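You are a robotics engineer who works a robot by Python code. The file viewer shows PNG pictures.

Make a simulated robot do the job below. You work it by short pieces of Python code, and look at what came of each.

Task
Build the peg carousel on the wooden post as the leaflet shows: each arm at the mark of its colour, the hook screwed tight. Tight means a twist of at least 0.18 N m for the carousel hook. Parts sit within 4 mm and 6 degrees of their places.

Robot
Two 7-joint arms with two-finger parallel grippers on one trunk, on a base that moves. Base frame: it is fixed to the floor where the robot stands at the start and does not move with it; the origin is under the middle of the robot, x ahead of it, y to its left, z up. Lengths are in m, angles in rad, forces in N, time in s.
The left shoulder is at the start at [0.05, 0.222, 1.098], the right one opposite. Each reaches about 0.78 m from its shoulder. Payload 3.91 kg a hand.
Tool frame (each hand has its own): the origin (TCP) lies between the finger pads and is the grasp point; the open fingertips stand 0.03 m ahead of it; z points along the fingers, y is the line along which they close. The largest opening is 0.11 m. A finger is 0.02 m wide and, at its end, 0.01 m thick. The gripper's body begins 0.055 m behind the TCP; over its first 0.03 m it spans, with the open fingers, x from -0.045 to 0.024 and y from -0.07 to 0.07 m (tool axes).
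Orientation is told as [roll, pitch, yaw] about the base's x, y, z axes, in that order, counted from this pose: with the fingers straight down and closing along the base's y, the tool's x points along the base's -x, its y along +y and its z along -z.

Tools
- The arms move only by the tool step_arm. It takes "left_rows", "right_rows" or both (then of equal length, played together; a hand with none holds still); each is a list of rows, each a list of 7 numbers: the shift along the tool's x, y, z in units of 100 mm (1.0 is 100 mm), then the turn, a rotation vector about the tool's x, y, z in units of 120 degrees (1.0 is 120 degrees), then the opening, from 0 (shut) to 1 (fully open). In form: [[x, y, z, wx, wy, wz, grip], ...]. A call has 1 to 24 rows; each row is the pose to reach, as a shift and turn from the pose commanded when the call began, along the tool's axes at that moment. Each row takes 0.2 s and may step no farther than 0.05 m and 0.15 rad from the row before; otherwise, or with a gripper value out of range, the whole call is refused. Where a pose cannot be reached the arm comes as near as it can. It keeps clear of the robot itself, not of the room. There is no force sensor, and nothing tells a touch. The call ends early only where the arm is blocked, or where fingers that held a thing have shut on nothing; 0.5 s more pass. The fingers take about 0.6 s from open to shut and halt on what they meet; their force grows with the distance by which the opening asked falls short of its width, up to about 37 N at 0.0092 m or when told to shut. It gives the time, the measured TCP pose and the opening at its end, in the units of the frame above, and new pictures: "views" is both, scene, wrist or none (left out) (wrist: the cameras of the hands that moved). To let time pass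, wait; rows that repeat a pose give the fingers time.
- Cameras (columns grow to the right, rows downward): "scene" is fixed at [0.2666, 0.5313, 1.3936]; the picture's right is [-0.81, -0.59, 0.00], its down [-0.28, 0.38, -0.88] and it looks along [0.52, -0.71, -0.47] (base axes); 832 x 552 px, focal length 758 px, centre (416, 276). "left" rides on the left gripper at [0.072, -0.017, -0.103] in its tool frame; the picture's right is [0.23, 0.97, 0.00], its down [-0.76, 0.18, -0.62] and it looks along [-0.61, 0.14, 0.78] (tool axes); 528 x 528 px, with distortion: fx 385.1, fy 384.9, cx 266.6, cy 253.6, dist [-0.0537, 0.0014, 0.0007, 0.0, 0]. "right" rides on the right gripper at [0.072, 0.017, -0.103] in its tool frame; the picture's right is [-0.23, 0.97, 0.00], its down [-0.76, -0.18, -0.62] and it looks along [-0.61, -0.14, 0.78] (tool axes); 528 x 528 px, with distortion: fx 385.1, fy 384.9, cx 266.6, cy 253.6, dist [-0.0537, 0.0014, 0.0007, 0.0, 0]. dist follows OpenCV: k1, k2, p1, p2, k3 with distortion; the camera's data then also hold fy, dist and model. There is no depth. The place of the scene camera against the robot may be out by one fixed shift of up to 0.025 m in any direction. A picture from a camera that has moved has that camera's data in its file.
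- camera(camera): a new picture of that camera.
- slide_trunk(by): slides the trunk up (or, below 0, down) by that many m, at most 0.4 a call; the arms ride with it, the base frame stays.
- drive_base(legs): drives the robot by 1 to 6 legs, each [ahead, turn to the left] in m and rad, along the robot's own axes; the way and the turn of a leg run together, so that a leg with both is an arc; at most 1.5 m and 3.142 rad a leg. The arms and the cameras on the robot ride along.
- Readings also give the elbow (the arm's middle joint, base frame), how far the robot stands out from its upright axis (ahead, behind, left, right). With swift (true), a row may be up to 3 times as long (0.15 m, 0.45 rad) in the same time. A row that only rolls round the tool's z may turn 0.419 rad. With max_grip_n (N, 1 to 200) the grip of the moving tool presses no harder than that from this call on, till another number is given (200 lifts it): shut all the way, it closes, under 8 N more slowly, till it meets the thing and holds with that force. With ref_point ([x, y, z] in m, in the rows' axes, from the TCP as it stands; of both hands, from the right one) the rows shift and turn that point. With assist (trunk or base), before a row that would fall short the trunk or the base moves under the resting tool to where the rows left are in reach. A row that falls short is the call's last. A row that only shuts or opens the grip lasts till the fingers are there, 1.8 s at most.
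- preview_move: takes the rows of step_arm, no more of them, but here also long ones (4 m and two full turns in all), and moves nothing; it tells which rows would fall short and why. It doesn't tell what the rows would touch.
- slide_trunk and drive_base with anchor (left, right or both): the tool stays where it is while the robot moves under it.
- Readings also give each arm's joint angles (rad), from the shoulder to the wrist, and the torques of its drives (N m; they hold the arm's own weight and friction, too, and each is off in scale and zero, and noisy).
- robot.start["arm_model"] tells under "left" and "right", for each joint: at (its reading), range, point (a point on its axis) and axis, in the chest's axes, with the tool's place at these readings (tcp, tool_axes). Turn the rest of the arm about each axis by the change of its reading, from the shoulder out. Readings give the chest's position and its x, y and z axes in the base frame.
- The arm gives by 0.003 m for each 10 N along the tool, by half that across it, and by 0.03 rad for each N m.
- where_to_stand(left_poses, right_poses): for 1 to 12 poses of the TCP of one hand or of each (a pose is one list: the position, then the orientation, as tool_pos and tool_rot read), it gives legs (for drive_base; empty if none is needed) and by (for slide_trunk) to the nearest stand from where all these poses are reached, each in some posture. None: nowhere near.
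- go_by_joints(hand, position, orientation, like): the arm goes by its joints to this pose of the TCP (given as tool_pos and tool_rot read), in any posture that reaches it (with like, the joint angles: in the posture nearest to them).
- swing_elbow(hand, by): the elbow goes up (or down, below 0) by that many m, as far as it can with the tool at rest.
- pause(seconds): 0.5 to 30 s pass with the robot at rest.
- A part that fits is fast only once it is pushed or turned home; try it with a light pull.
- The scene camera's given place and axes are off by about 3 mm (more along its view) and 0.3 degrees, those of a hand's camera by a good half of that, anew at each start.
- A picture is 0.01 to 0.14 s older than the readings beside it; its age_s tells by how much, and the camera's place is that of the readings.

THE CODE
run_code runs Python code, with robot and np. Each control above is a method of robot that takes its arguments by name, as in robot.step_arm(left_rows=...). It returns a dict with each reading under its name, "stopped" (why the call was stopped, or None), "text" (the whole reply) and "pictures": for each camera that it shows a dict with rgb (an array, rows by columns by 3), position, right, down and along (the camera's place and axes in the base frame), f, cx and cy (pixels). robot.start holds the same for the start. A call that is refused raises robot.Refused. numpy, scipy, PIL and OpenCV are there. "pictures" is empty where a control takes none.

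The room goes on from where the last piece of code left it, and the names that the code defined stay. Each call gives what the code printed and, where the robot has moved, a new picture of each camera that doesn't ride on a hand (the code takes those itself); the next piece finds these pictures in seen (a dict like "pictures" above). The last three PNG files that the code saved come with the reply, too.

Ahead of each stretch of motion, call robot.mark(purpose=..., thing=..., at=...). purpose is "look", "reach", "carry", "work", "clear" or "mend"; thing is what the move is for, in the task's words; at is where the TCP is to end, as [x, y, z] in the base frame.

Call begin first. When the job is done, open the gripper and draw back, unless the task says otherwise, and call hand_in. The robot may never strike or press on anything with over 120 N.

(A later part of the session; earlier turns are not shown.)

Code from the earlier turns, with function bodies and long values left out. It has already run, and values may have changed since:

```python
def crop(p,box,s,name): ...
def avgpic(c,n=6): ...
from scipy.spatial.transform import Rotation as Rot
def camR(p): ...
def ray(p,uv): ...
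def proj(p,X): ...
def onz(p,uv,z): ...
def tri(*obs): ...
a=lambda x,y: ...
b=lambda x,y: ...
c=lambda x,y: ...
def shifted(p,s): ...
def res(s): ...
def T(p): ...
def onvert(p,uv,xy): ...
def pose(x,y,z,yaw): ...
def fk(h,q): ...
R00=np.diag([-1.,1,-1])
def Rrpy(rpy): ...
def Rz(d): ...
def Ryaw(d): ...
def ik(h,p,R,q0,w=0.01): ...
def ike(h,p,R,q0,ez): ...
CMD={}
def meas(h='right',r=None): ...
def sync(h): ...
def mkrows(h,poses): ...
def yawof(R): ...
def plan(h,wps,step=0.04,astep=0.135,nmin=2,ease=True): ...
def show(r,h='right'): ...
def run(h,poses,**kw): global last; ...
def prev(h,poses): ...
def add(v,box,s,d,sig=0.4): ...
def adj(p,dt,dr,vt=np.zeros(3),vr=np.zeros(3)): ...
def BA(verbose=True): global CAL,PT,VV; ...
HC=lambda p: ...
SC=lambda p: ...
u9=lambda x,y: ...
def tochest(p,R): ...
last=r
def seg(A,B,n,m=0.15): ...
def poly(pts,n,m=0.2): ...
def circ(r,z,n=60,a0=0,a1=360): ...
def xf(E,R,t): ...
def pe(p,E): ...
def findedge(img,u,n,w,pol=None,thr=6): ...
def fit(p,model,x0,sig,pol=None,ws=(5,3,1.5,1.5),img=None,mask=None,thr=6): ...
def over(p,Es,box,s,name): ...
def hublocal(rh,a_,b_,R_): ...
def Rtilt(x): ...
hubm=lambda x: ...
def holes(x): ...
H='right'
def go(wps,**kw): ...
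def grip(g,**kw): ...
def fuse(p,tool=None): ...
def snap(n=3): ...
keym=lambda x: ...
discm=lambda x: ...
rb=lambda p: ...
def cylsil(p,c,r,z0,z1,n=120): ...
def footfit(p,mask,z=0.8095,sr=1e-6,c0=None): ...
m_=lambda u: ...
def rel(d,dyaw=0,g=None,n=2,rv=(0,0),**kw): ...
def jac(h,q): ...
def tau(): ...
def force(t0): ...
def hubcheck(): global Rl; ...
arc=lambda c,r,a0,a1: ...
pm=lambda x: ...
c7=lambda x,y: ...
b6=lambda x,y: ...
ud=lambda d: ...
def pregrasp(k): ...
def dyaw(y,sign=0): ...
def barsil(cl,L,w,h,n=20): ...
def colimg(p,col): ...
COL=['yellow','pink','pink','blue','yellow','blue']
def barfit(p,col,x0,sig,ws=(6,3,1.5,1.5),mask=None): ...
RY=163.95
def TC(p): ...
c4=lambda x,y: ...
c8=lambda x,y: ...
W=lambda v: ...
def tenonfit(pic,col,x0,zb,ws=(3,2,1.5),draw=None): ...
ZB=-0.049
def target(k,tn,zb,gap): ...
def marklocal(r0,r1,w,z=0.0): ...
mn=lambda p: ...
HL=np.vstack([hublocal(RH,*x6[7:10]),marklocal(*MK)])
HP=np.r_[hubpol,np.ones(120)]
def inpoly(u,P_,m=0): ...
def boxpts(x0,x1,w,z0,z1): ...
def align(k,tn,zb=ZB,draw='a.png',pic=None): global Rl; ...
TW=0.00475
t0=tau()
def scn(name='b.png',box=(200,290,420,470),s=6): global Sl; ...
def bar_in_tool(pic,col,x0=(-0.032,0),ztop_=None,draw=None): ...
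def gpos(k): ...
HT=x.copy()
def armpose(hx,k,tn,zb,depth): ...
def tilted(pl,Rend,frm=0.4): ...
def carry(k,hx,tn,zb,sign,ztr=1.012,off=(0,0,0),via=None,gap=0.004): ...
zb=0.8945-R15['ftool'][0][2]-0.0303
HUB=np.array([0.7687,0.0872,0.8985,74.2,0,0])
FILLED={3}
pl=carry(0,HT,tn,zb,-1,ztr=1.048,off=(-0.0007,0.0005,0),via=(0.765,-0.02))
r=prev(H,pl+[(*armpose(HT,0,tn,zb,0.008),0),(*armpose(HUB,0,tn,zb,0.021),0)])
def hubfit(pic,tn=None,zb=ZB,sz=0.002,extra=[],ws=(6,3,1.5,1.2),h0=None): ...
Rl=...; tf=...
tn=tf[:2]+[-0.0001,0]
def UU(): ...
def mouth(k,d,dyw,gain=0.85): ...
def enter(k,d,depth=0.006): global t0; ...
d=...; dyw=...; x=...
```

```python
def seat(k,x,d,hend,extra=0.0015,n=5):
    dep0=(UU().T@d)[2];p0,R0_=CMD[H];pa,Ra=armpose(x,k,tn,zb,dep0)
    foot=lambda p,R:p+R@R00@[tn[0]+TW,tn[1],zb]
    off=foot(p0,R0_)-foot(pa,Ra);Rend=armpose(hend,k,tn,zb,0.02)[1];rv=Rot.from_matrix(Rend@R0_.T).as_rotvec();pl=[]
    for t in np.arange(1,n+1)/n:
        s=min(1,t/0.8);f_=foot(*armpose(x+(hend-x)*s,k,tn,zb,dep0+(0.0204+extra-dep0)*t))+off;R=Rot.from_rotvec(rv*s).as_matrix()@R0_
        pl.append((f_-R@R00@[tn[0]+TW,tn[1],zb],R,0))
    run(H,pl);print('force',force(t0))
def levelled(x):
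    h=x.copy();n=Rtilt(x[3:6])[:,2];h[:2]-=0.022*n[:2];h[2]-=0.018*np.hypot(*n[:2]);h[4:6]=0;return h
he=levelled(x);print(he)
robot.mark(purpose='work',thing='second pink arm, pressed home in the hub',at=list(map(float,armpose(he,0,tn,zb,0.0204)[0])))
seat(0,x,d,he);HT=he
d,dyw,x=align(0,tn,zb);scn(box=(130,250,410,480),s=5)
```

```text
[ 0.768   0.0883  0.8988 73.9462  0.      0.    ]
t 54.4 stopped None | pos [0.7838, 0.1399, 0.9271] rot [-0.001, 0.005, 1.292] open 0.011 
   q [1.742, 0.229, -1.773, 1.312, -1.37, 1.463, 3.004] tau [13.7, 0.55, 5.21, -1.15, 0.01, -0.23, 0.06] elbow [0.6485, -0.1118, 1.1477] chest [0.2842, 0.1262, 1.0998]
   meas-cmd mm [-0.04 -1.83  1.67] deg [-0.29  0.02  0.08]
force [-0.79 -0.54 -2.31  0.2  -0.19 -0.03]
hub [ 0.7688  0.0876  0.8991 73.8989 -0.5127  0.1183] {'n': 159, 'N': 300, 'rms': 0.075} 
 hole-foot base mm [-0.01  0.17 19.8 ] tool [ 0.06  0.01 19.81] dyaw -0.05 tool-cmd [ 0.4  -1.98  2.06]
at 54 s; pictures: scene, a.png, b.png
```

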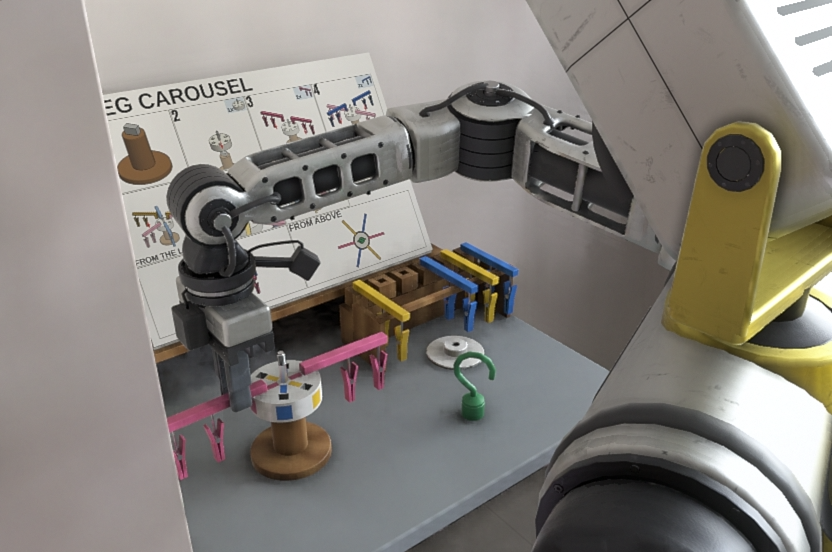

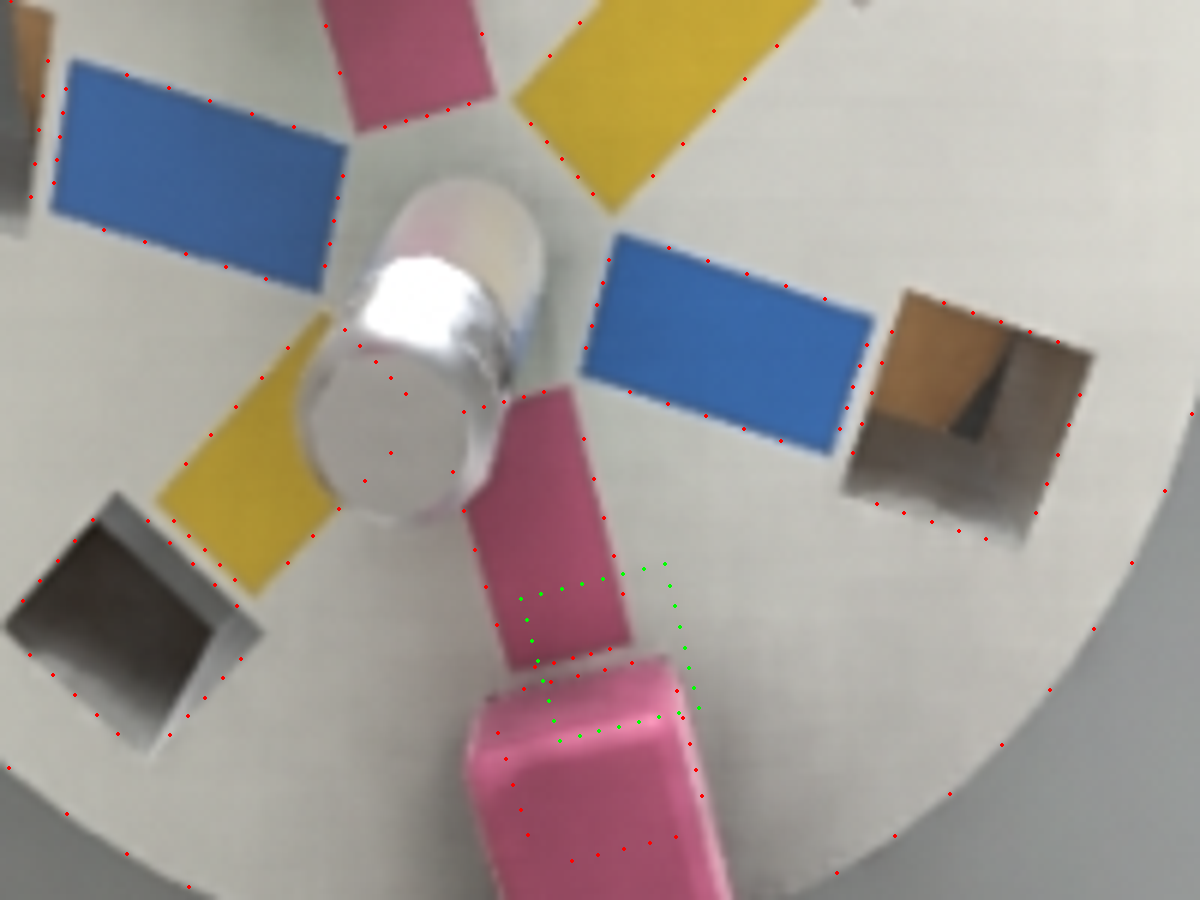

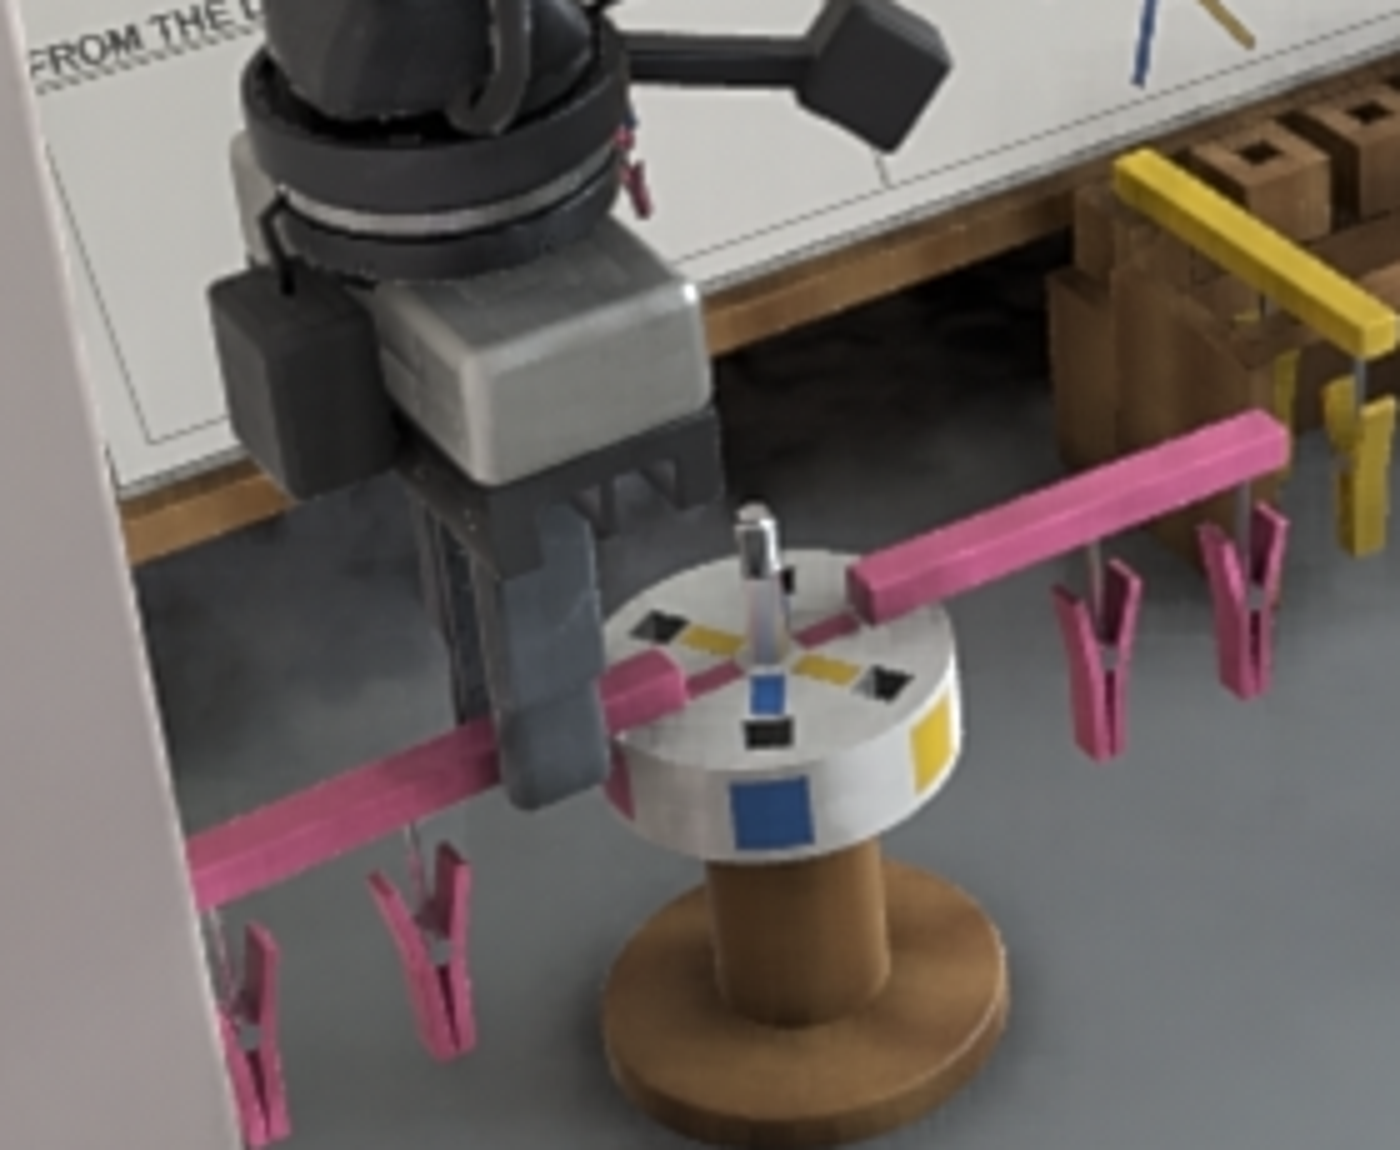

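```python
def release(k,name,back):
    global HT,Rl
    robot.mark(purpose='clear',thing=name,at=list(map(float,CMD[H][0]+[0,0,0.03])))
    p0,R0_=CMD[H];p1=p0+[0,0,back]
    run(H,[(p1,R0_,0.05),(p1,R0_,0.24)]);FILLED.add(k)
    Rl=snap();x,i,E=hubfit(Rl,tn,zb,ws=(8,5,3,1.5,1.2));print('hub after',x,i);HT=x
def reach(j,name,sign,via=None,ztr=0.985):
    g=gpos(j)+[-0.0003,0.0004,0];p0=CMD[H][0];dy=dyaw(RY,sign)
    robot.mark(purpose='reach',thing=name,at=list(map(float,g)))
    mid=(p0*0.65+g*0.35)[:2] if via is None else via
    pl=plan(H,[(np.r_[p0[:2],0.962],0,0.24),(np.r_[mid,ztr],dy*0.35,0.26),(np.r_[g[:2],0.945],dy,0.26),(g,dy,0.26)],step=0.028,astep=0.138)
    pl=tilted(pl,Ryaw(RY),0.1);return pl
rel([0,0,-0.003],n=1);print(force(t0));d,dyw,x=align(0,tn,zb)
release(0,'second pink arm',0.004)
pl=reach(3,'first blue arm',1,ztr=0.995)
prev(H,pl);print(np.array([np.r_[p[0],yawof(p[1])] for p in pl]))
```

```text
t 54.8 stopped None | pos [0.7838, 0.1401, 0.927] rot [-0.004, 0.006, 1.29] open 0.011 
   q [1.74, 0.227, -1.775, 1.309, -1.37, 1.464, 3.002] tau [11.12, -0.12, 3.9, -1.65, -0.16, -0.66, -0.06] elbow [0.6508, -0.1085, 1.1452] chest [0.2837, 0.1254, 1.0983]
   meas-cmd mm [-0.04 -1.63  4.57] deg [-0.39 -0.13 -0.03]
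[ 3.25  2.07 -8.43  0.05  0.22  0.08]
hub [ 0.768   0.088   0.8991 73.8272 -0.6747  0.1681] {'n': 159, 'N': 300, 'rms': 0.073} 
 hole-foot base mm [-0.02  0.22 19.81] tool [ 0.07  0.01 19.81] dyaw -0.04 tool-cmd [-0.38 -1.57  4.9 ]
t 55.5 stopped None | pos [0.7827, 0.1407, 0.9257] rot [0.001, -0.001, 1.288] open 0.0272 
   q [1.74, 0.236, -1.772, 1.319, -1.37, 1.456, 3.004] tau [14.78, 1.18, 5.89, -1.24, 0.0, -0.01, 0.05] elbow [0.6475, -0.1085, 1.1427] chest [0.2842, 0.1247, 1.0985]
   meas-cmd mm [-1.14 -1.03 -0.73] deg [ 0.07  0.04 -0.15]
hub after [ 0.768   0.088   0.8984 73.7977 -0.0193 -0.111 ] {'n': 161, 'N': 300, 'rms': 0.074}
18 every row is in reach
[[  0.7838   0.1417   0.9415  73.9462]
 [  0.7839   0.1389   0.9682  74.6266]
 [  0.7845   0.1146   0.9804  80.421 ]
 [  0.7852   0.0879   0.9869  86.7694]
 [  0.7859   0.0608   0.9913  93.2251]
 [  0.7866   0.0335   0.994   99.7304]
 [  0.7873   0.0061   0.995  106.2639]
 [  0.788   -0.0214   0.9944 112.8013]
 [  0.7887  -0.0488   0.9929 119.3318]
 [  0.7893  -0.0762   0.9908 125.8521]
 [  0.79    -0.1035   0.9881 132.3585]
 [  0.7907  -0.1307   0.9846 138.8445]
 [  0.7914  -0.1578   0.9802 145.298 ]
 [  0.7921  -0.1846   0.9744 151.6911]
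 [  0.7927  -0.2108   0.9663 157.9365]
 [  0.7933  -0.2337   0.9518 163.3926]
 [  0.7934  -0.2361   0.9249 163.95  ]
 [  0.7934  -0.2361   0.9125 163.95  ]]
at 56 s; pictures: scene, a.png
```

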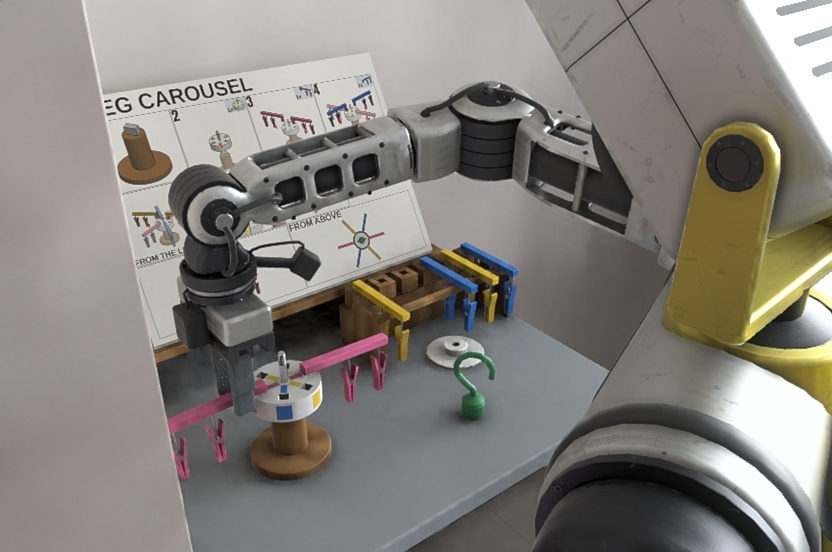

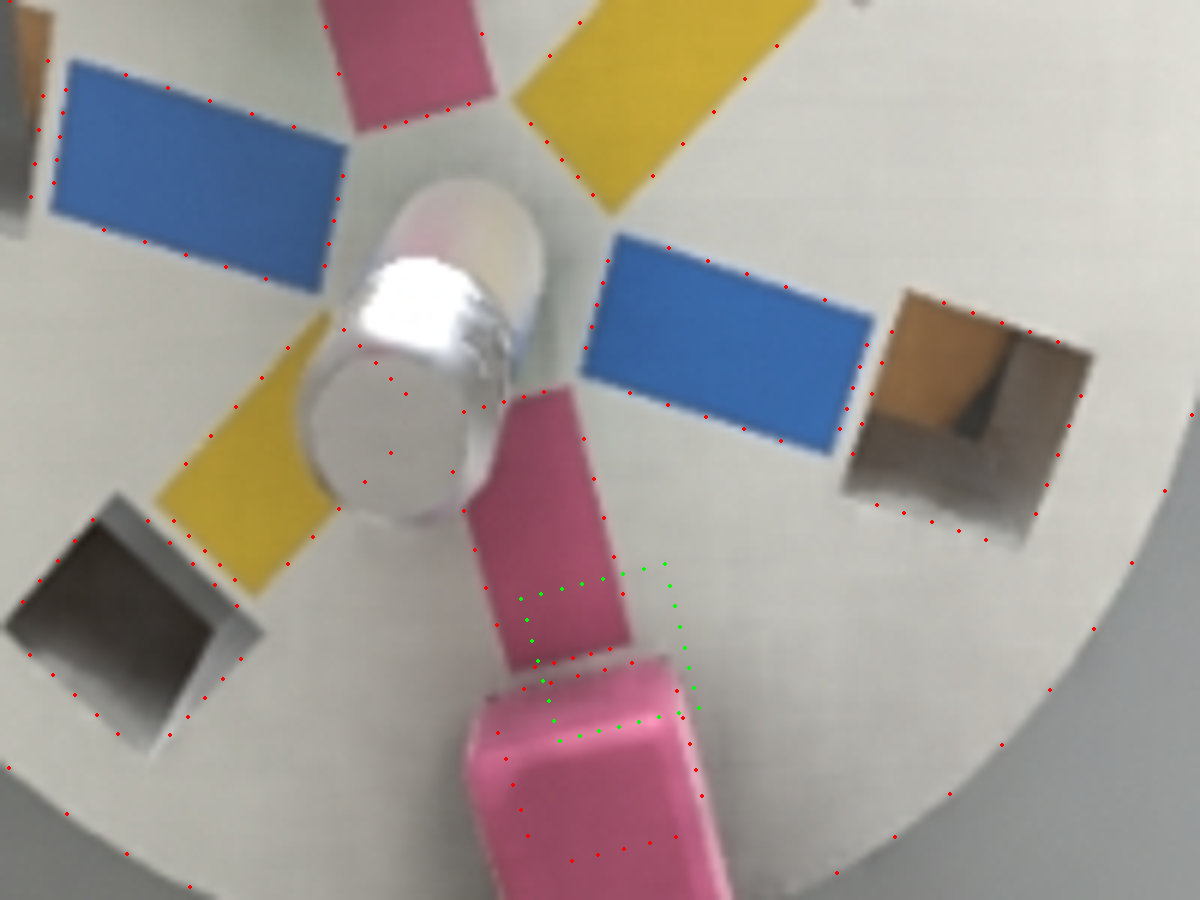

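```python
def take(j):
    global tn,zb,Rg
    Ro=snap();bt,i=bar_in_tool(Ro,COL[j],draw='c.png');print('bar before grip',bt,i)
    if abs(bt[1])>0.003 or abs(bt[0]+0.033)>0.003: return False
    grip(0);Rg=snap();bt,i=bar_in_tool(Rg,COL[j])
    z=(Ro['ftool'][0][2]+Rg['ftool'][0][2]+CMD[H][0][2]+0.0004)/3
    tn=np.array([bt[0]+0.001,0.0001]);zb=0.8945-z-0.0305;print('tn',tn,zb)
    return 0.009<last['right_opening']<0.013
def look(k,col):
    global tn,Rl
    Rl=snap();tf,i=tenonfit(Rl,col,tn,zb,ws=(2.5,1.5,1.5),draw='c.png');print('foot',tf*1000,i);tn=tf[:2]+[-0.0001,0]
    out=align(k,tn,zb,pic=Rl);scn(box=(130,250,410,500),s=5);return out
run(H,pl)
if take(3):
    pl=carry(1,HT,tn,zb,-1,ztr=1.035,off=(0.0,0.0006,0),via=(0.745,-0.05))
    r=prev(H,pl)
    if 'every row is in reach' in r:
        robot.mark(purpose='carry',thing='first blue arm',at=list(map(float,armpose(HT,1,tn,zb,0.0204)[0])))
        run(H,pl);d,dyw,x=look(1,'blue')
```

```text
t 59.6 stopped None | pos [0.7922, -0.2366, 0.9104] rot [0.0, -0.004, 2.856] open 0.0272 
   q [1.702, 1.133, -1.744, 1.47, -1.508, 1.525, 0.71] tau [11.25, -0.57, 6.18, -0.6, -0.05, 0.02, 0.04] elbow [0.5221, -0.3381, 1.1155] chest [0.2857, 0.1275, 1.0977]
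   meas-cmd mm [-1.19 -0.52 -2.1 ] deg [ 0.06  0.22 -0.31]
bar before grip [-0.0303 -0.0008  0.493   0.0061] {'n': 31, 'N': 32, 'rms': 0.16}
t 60.2 stopped None | pos [0.7923, -0.2365, 0.9104] rot [0.0, -0.003, 2.856] open 0.0108 
   q [1.702, 1.133, -1.744, 1.47, -1.506, 1.524, 0.71] tau [10.5, -1.1, 5.98, -1.03, -0.17, 0.13, 0.0] elbow [0.5221, -0.3381, 1.1155] chest [0.2858, 0.1275, 1.0977]
   meas-cmd mm [-1.09 -0.42 -2.1 ] deg [ 0.05  0.17 -0.31]
tn [-0.0291  0.0001] -0.047885952644041746
21 every row is in reach
t 64.9 stopped None | pos [0.7335, 0.1257, 0.9511] rot [-0.005, 0.003, 2.336] open 0.0108 
   q [1.789, 0.353, -1.714, 1.599, -1.372, 1.497, 2.126] tau [12.93, 0.09, 6.06, -1.93, -0.08, 0.0, 0.06] elbow [0.6418, -0.1468, 1.1578] chest [0.2858, 0.1274, 1.0981]
   meas-cmd mm [ 1.34 -0.3   0.93] deg [ 0.09 -0.21  0.05]
foot [-28.5686   0.0307   4.7493] {'n': 13, 'N': 24, 'rms': 0.119}
hub [ 0.768   0.0884  0.8984 73.7938  0.0923 -0.1269] {'n': 145, 'N': 300, 'rms': 0.08} 
 hole-foot base mm [-1.44 -0.05 -5.19] tool [ 0.97  1.1  -5.18] dyaw -0.05 tool-cmd [ 1.53 -0.63  1.23]
at 65 s; pictures: scene, c.png, a.png, b.png
```

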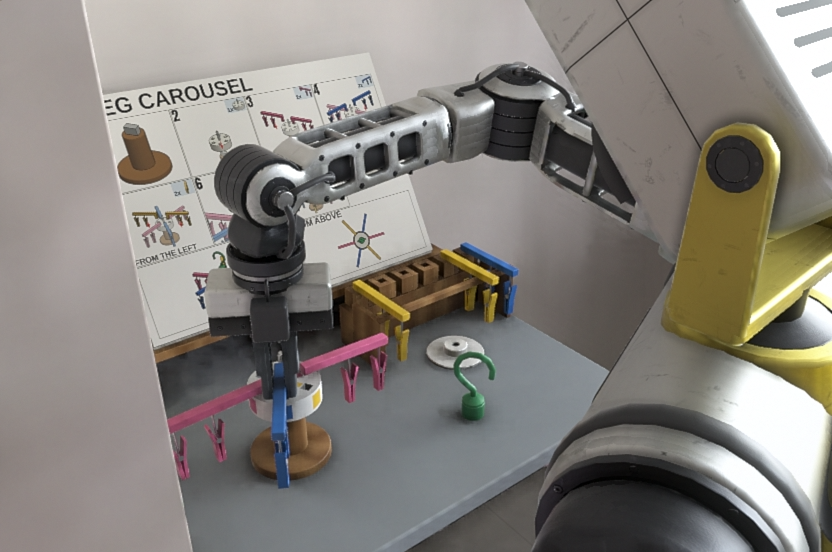

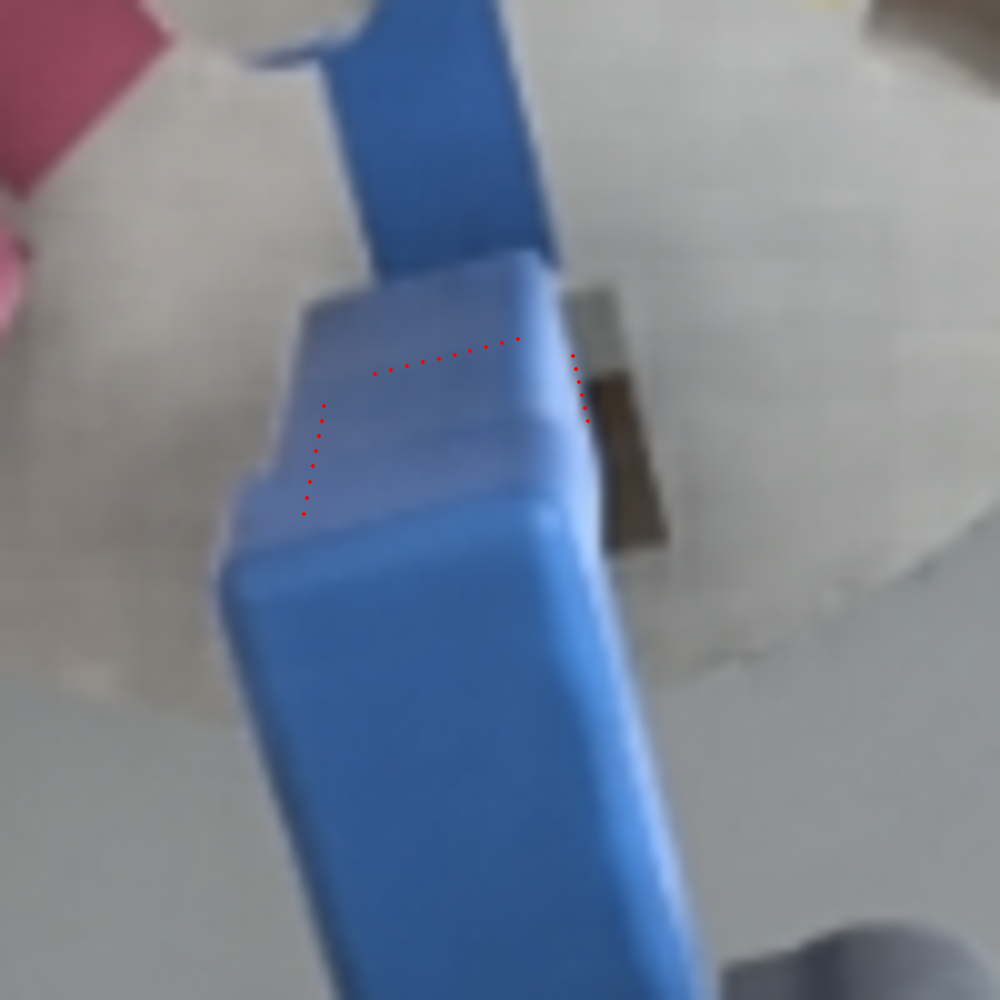

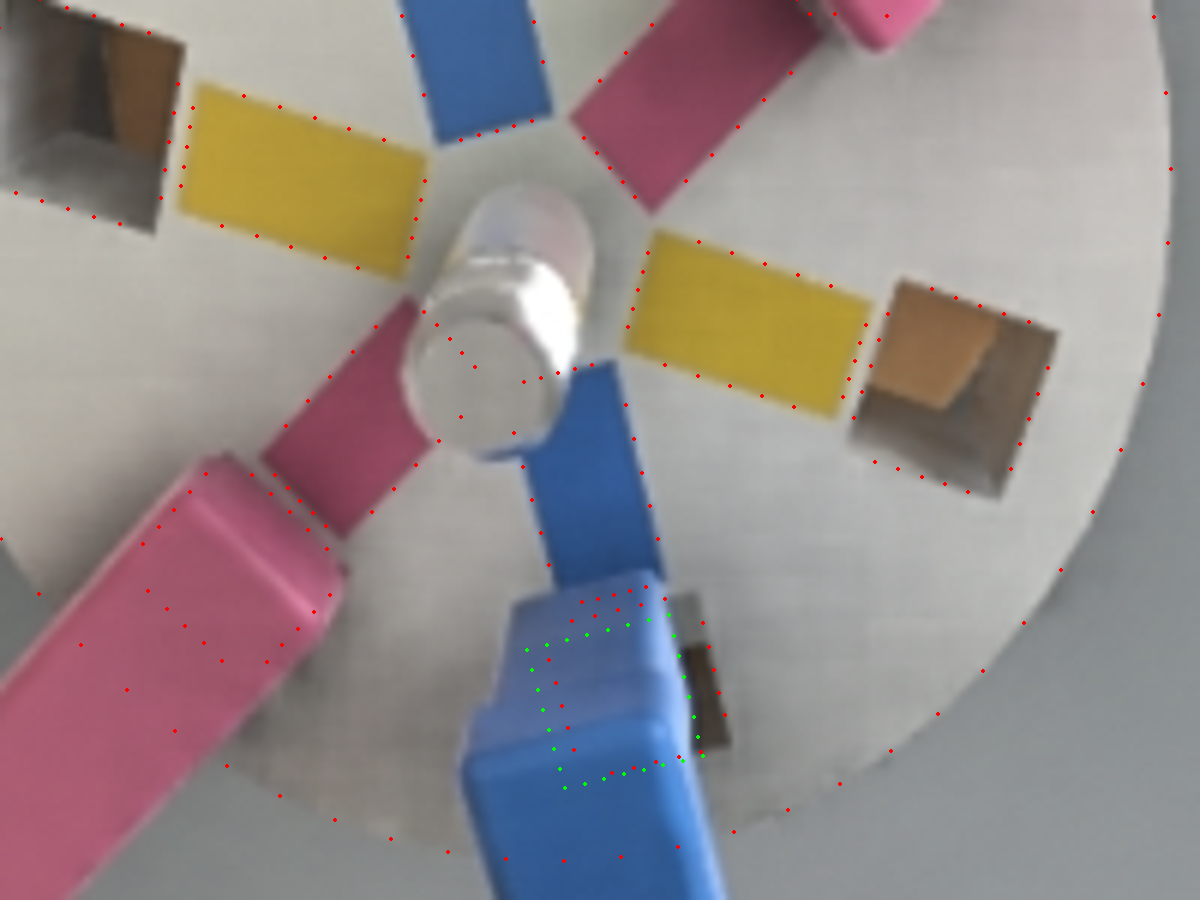

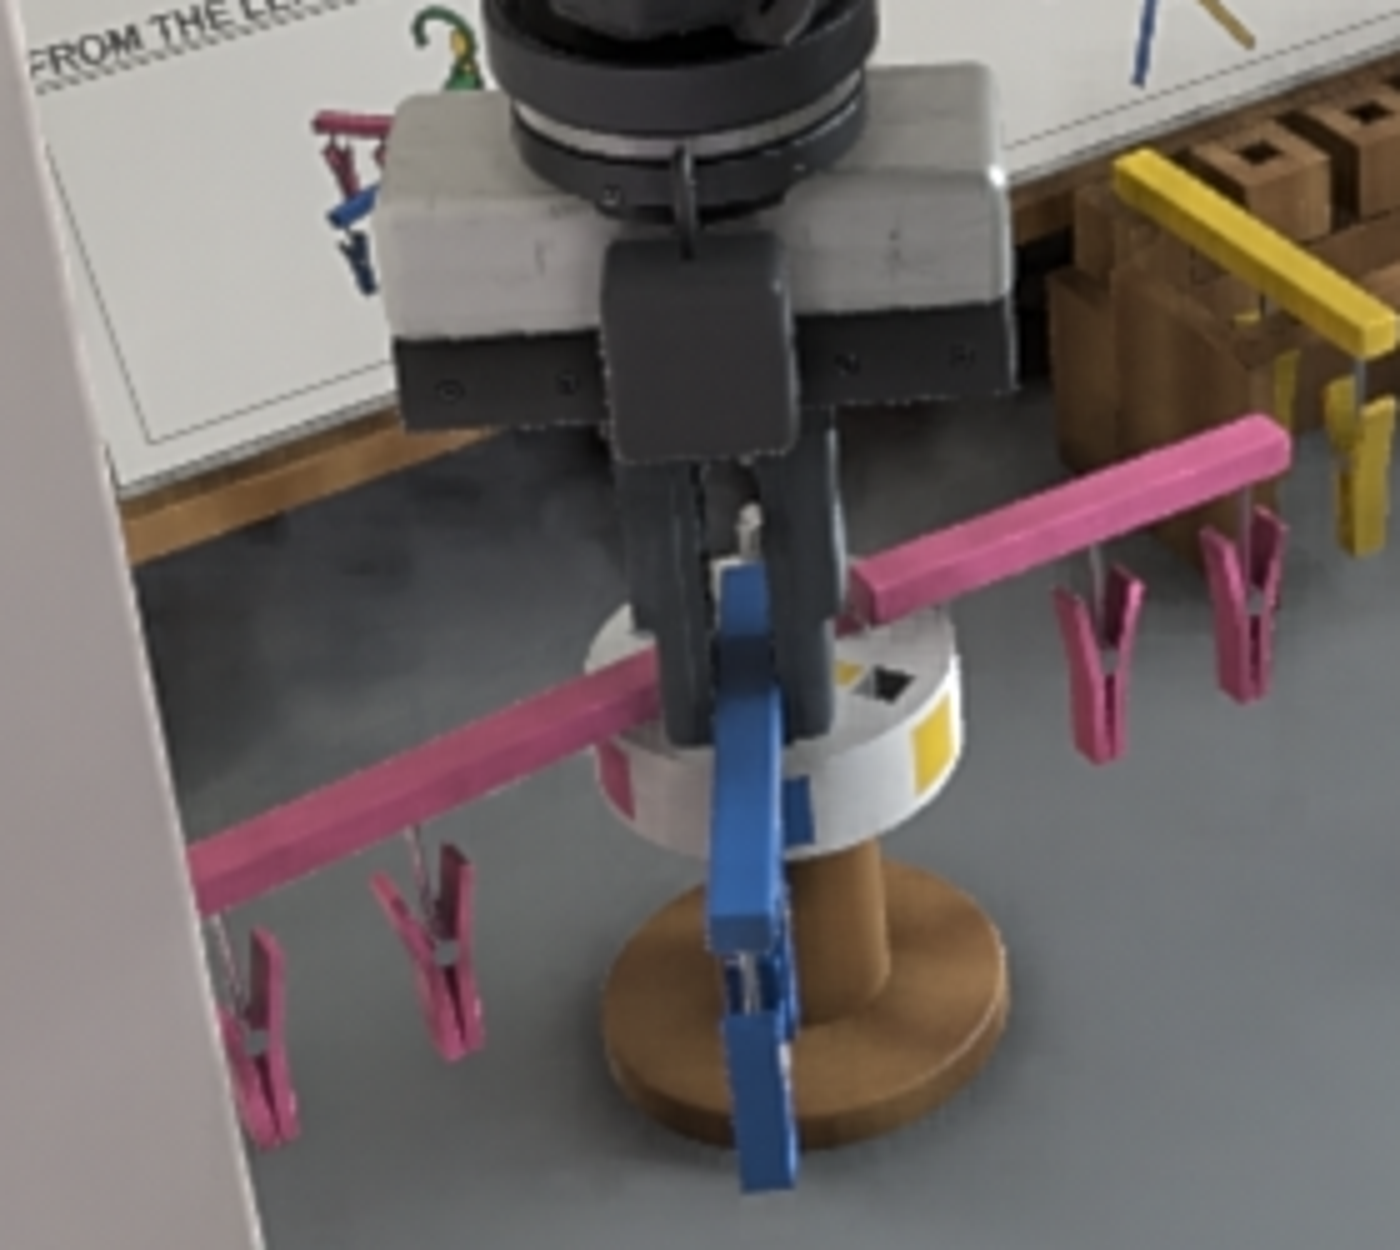

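```python
def tenonfit(pic,col,x0,zb,ws=(3,2,1.5),draw=None):
    p=TC(pic)
    def m(x):
        xi,y,w=x
        return np.vstack([seg((xi,y+w,zb),(xi,y-w,zb),10,0.1),seg((xi,y-w,zb),(xi,y-w,zb+0.017),8,0.15),seg((xi+0.004,y+w,zb),(xi+0.0008,y+w,zb),6,0.1)])
    im=np.dstack([colimg(p,col),p['rgb'].mean(-1)*0.5])
    x,i=fit(p,m,[x0[0],x0[1],TW],[.003,.003,.0001],None,ws=ws,img=im,thr=2)
    if draw: over(p,[m(x)],(205,70,305,170),10,draw)
    return x,i
c10=lambda x,y:(205+x/10,70+y/10)
cc=[onz(TC(Rl),c10(*u),zb) for u in [(303,303),(548,247)]];print(cc)
tn=np.mean(cc,0)[:2]
tf,i=tenonfit(Rl,'blue',tn,zb,ws=(1.5,1.5),draw='b.png');print(tf*1000,i);tn=tf[:2]
d,dyw,x=align(1,tn,zb,pic=Rl)
d,dyw,x=mouth(1,d,dyw,1.0)
if np.abs(UU().T@d)[:2].max()<0.0006: d,dyw,x=enter(1,d,0.004)
```

```text
[array([-0.0318, -0.0048, -0.0479]), array([-0.0317,  0.0048, -0.0479])]
[-31.8324   0.0785   4.6629] {'n': 24, 'N': 24, 'rms': 0.115}
hub [ 0.768   0.0884  0.8984 73.7929  0.0825 -0.1075] {'n': 144, 'N': 300, 'rms': 0.078} 
 hole-foot base mm [-3.59  2.26 -5.2 ] tool [ 4.13  1.05 -5.18] dyaw -0.05 tool-cmd [ 1.53 -0.63  1.23]
t 65.5 stopped None | pos [0.7306, 0.1272, 0.9458] rot [-0.003, 0.005, 2.336] open 0.0108 
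   q [1.784, 0.353, -1.717, 1.611, -1.379, 1.491, 2.14] tau [13.04, 0.62, 6.11, -1.25, -0.08, -0.04, 0.01] elbow [0.6433, -0.146, 1.1548] chest [0.2858, 0.1275, 1.0981]
   meas-cmd mm [ 2.04 -1.06 -0.37] deg [-0.07 -0.21  0.05]
hub [ 0.7692  0.0875  0.8973 73.7881 -0.0904 -0.1563] {'n': 132, 'N': 300, 'rms': 0.082} 
 hole-foot base mm [-0.19  0.8  -1.27] tool [ 0.71 -0.41 -1.27] dyaw -0.0 tool-cmd [ 2.97 -2.15  0.11]
at 66 s; pictures: scene, b.png, a.png
```

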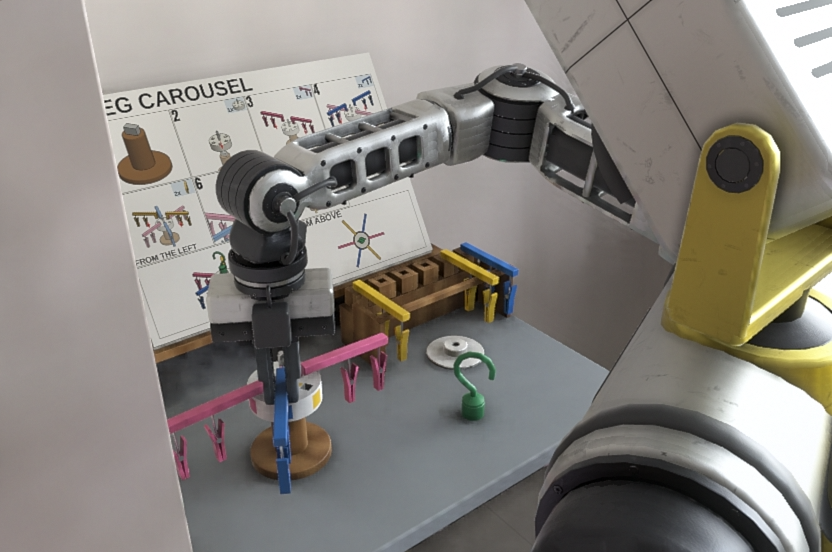

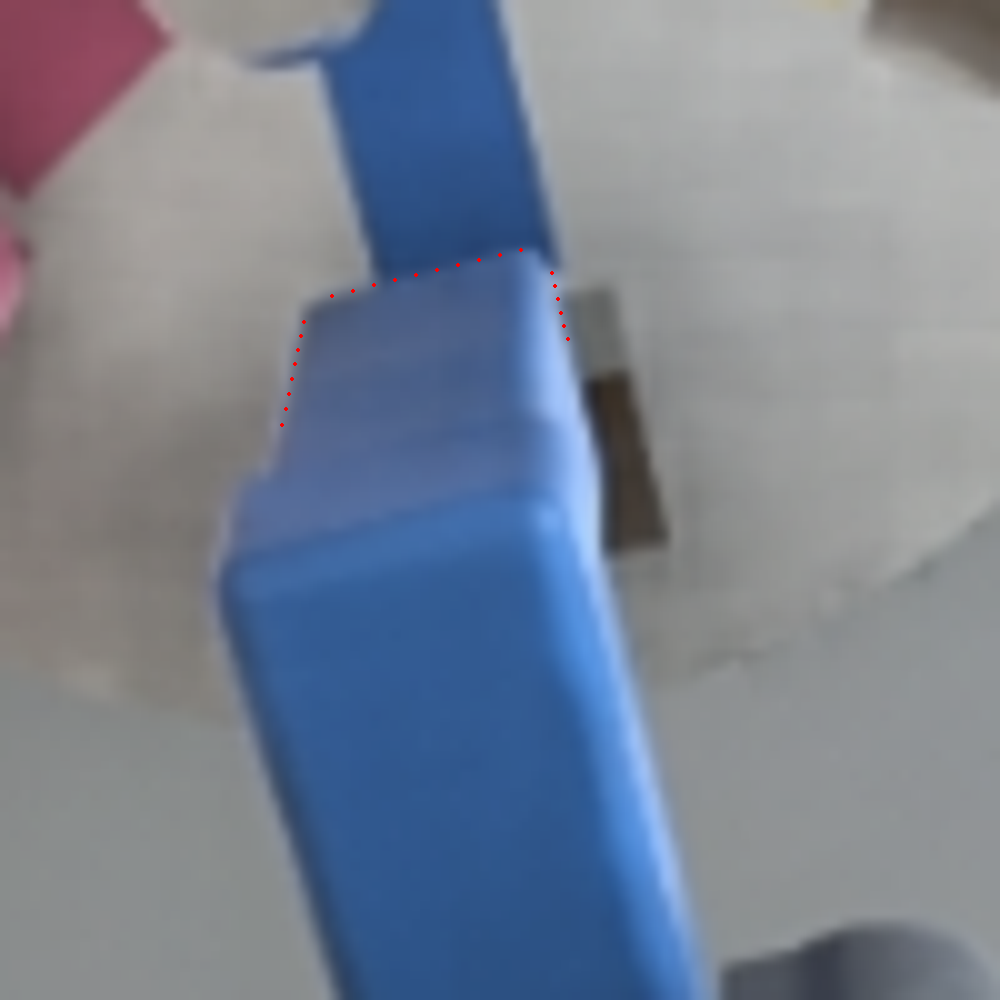

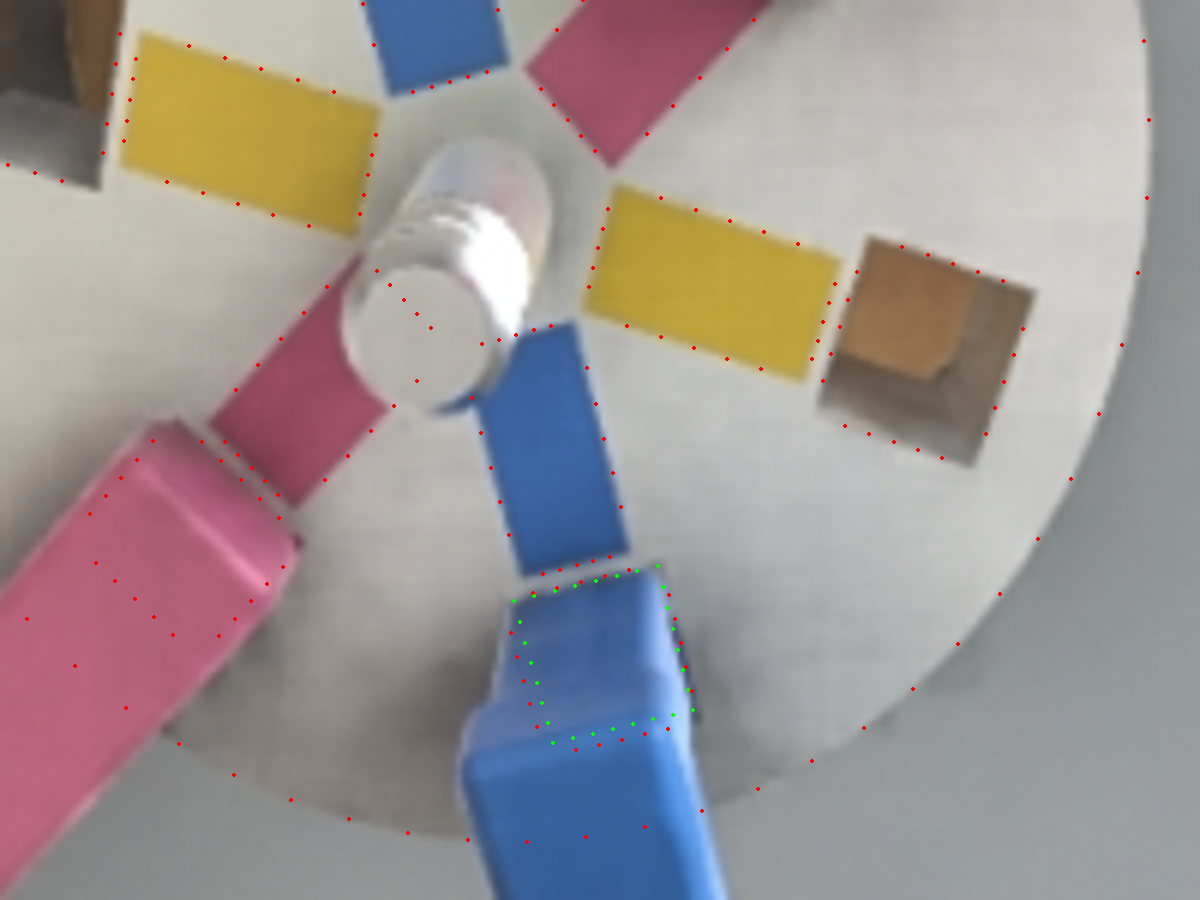

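```python
def enter(k,d,depth=0.004):
    global t0,F
    dt=UU().T@d;t0=tau();p0,R0_=CMD[H];U=UU()
    run(H,[(p0+U@[dt[0]*0.9,dt[1]*0.9,z],R0_,0) for z in (dt[2]+0.0003,dt[2]-depth)]);F=force(t0);print('force',F);return align(k,tn,zb,draw='c.png')
def home(k,name,he=None):
    global HT,d,dyw,x
    he=levelled(x) if he is None else he
    robot.mark(purpose='work',thing=name+', pressed home in the hub',at=list(map(float,armpose(he,k,tn,zb,0.0204)[0])))
    seat(k,x,d,he,extra=0.003);HT=he
    d,dyw,x=align(k,tn,zb);scn(box=(130,250,410,520),s=5)
d,dyw,x=enter(1,d)
if d[2]>0.0025 and F[2]>-4: home(1,'first blue arm')
```

```text
t 66.2 stopped None | pos [0.729, 0.1298, 0.9407] rot [-0.003, 0.005, 2.336] open 0.0108 
   q [1.773, 0.349, -1.723, 1.614, -1.389, 1.48, 2.145] tau [13.2, -0.36, 6.15, -1.04, 0.04, -0.14, 0.05] elbow [0.6434, -0.1474, 1.1563] chest [0.2859, 0.1274, 1.0981]
   meas-cmd mm [ 0.61  0.83 -0.2 ] deg [-0.07 -0.21  0.05]
force [-0.49  1.96 -0.13 -0.25 -0.02 -0.04]
hub [ 0.7674  0.0884  0.8988 73.9541 -0.1213 -0.0444] {'n': 128, 'N': 300, 'rms': 0.079} 
 hole-foot base mm [ 0.32 -0.29  4.68] tool [-0.45 -0.04  4.68] dyaw 0.15 tool-cmd [ 0.74 -0.88  0.92]
t 67.8 stopped None | pos [0.7289, 0.1287, 0.9241] rot [0.0, 0.002, 2.335] open 0.0108 
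   q [1.745, 0.346, -1.742, 1.613, -1.414, 1.456, 2.147] tau [10.8, -0.41, 5.01, -1.27, 0.1, -0.08, -0.04] elbow [0.6452, -0.1442, 1.1447] chest [0.2854, 0.1275, 1.0982]
   meas-cmd mm [ 0.45 -0.17  1.86] deg [-0.08 -0.08 -0.17]
force [ 1.14  2.35 -4.53 -0.31  0.36  0.04]
hub [ 0.7672  0.0883  0.898  73.9898 -0.2377 -0.4874] {'n': 132, 'N': 300, 'rms': 0.08} 
 hole-foot base mm [ 0.45  0.04 21.34] tool [-0.34 -0.33 21.34] dyaw 0.19 tool-cmd [ 0.54 -1.15  1.96]
at 68 s; pictures: scene, c.png, a.png, b.png
```

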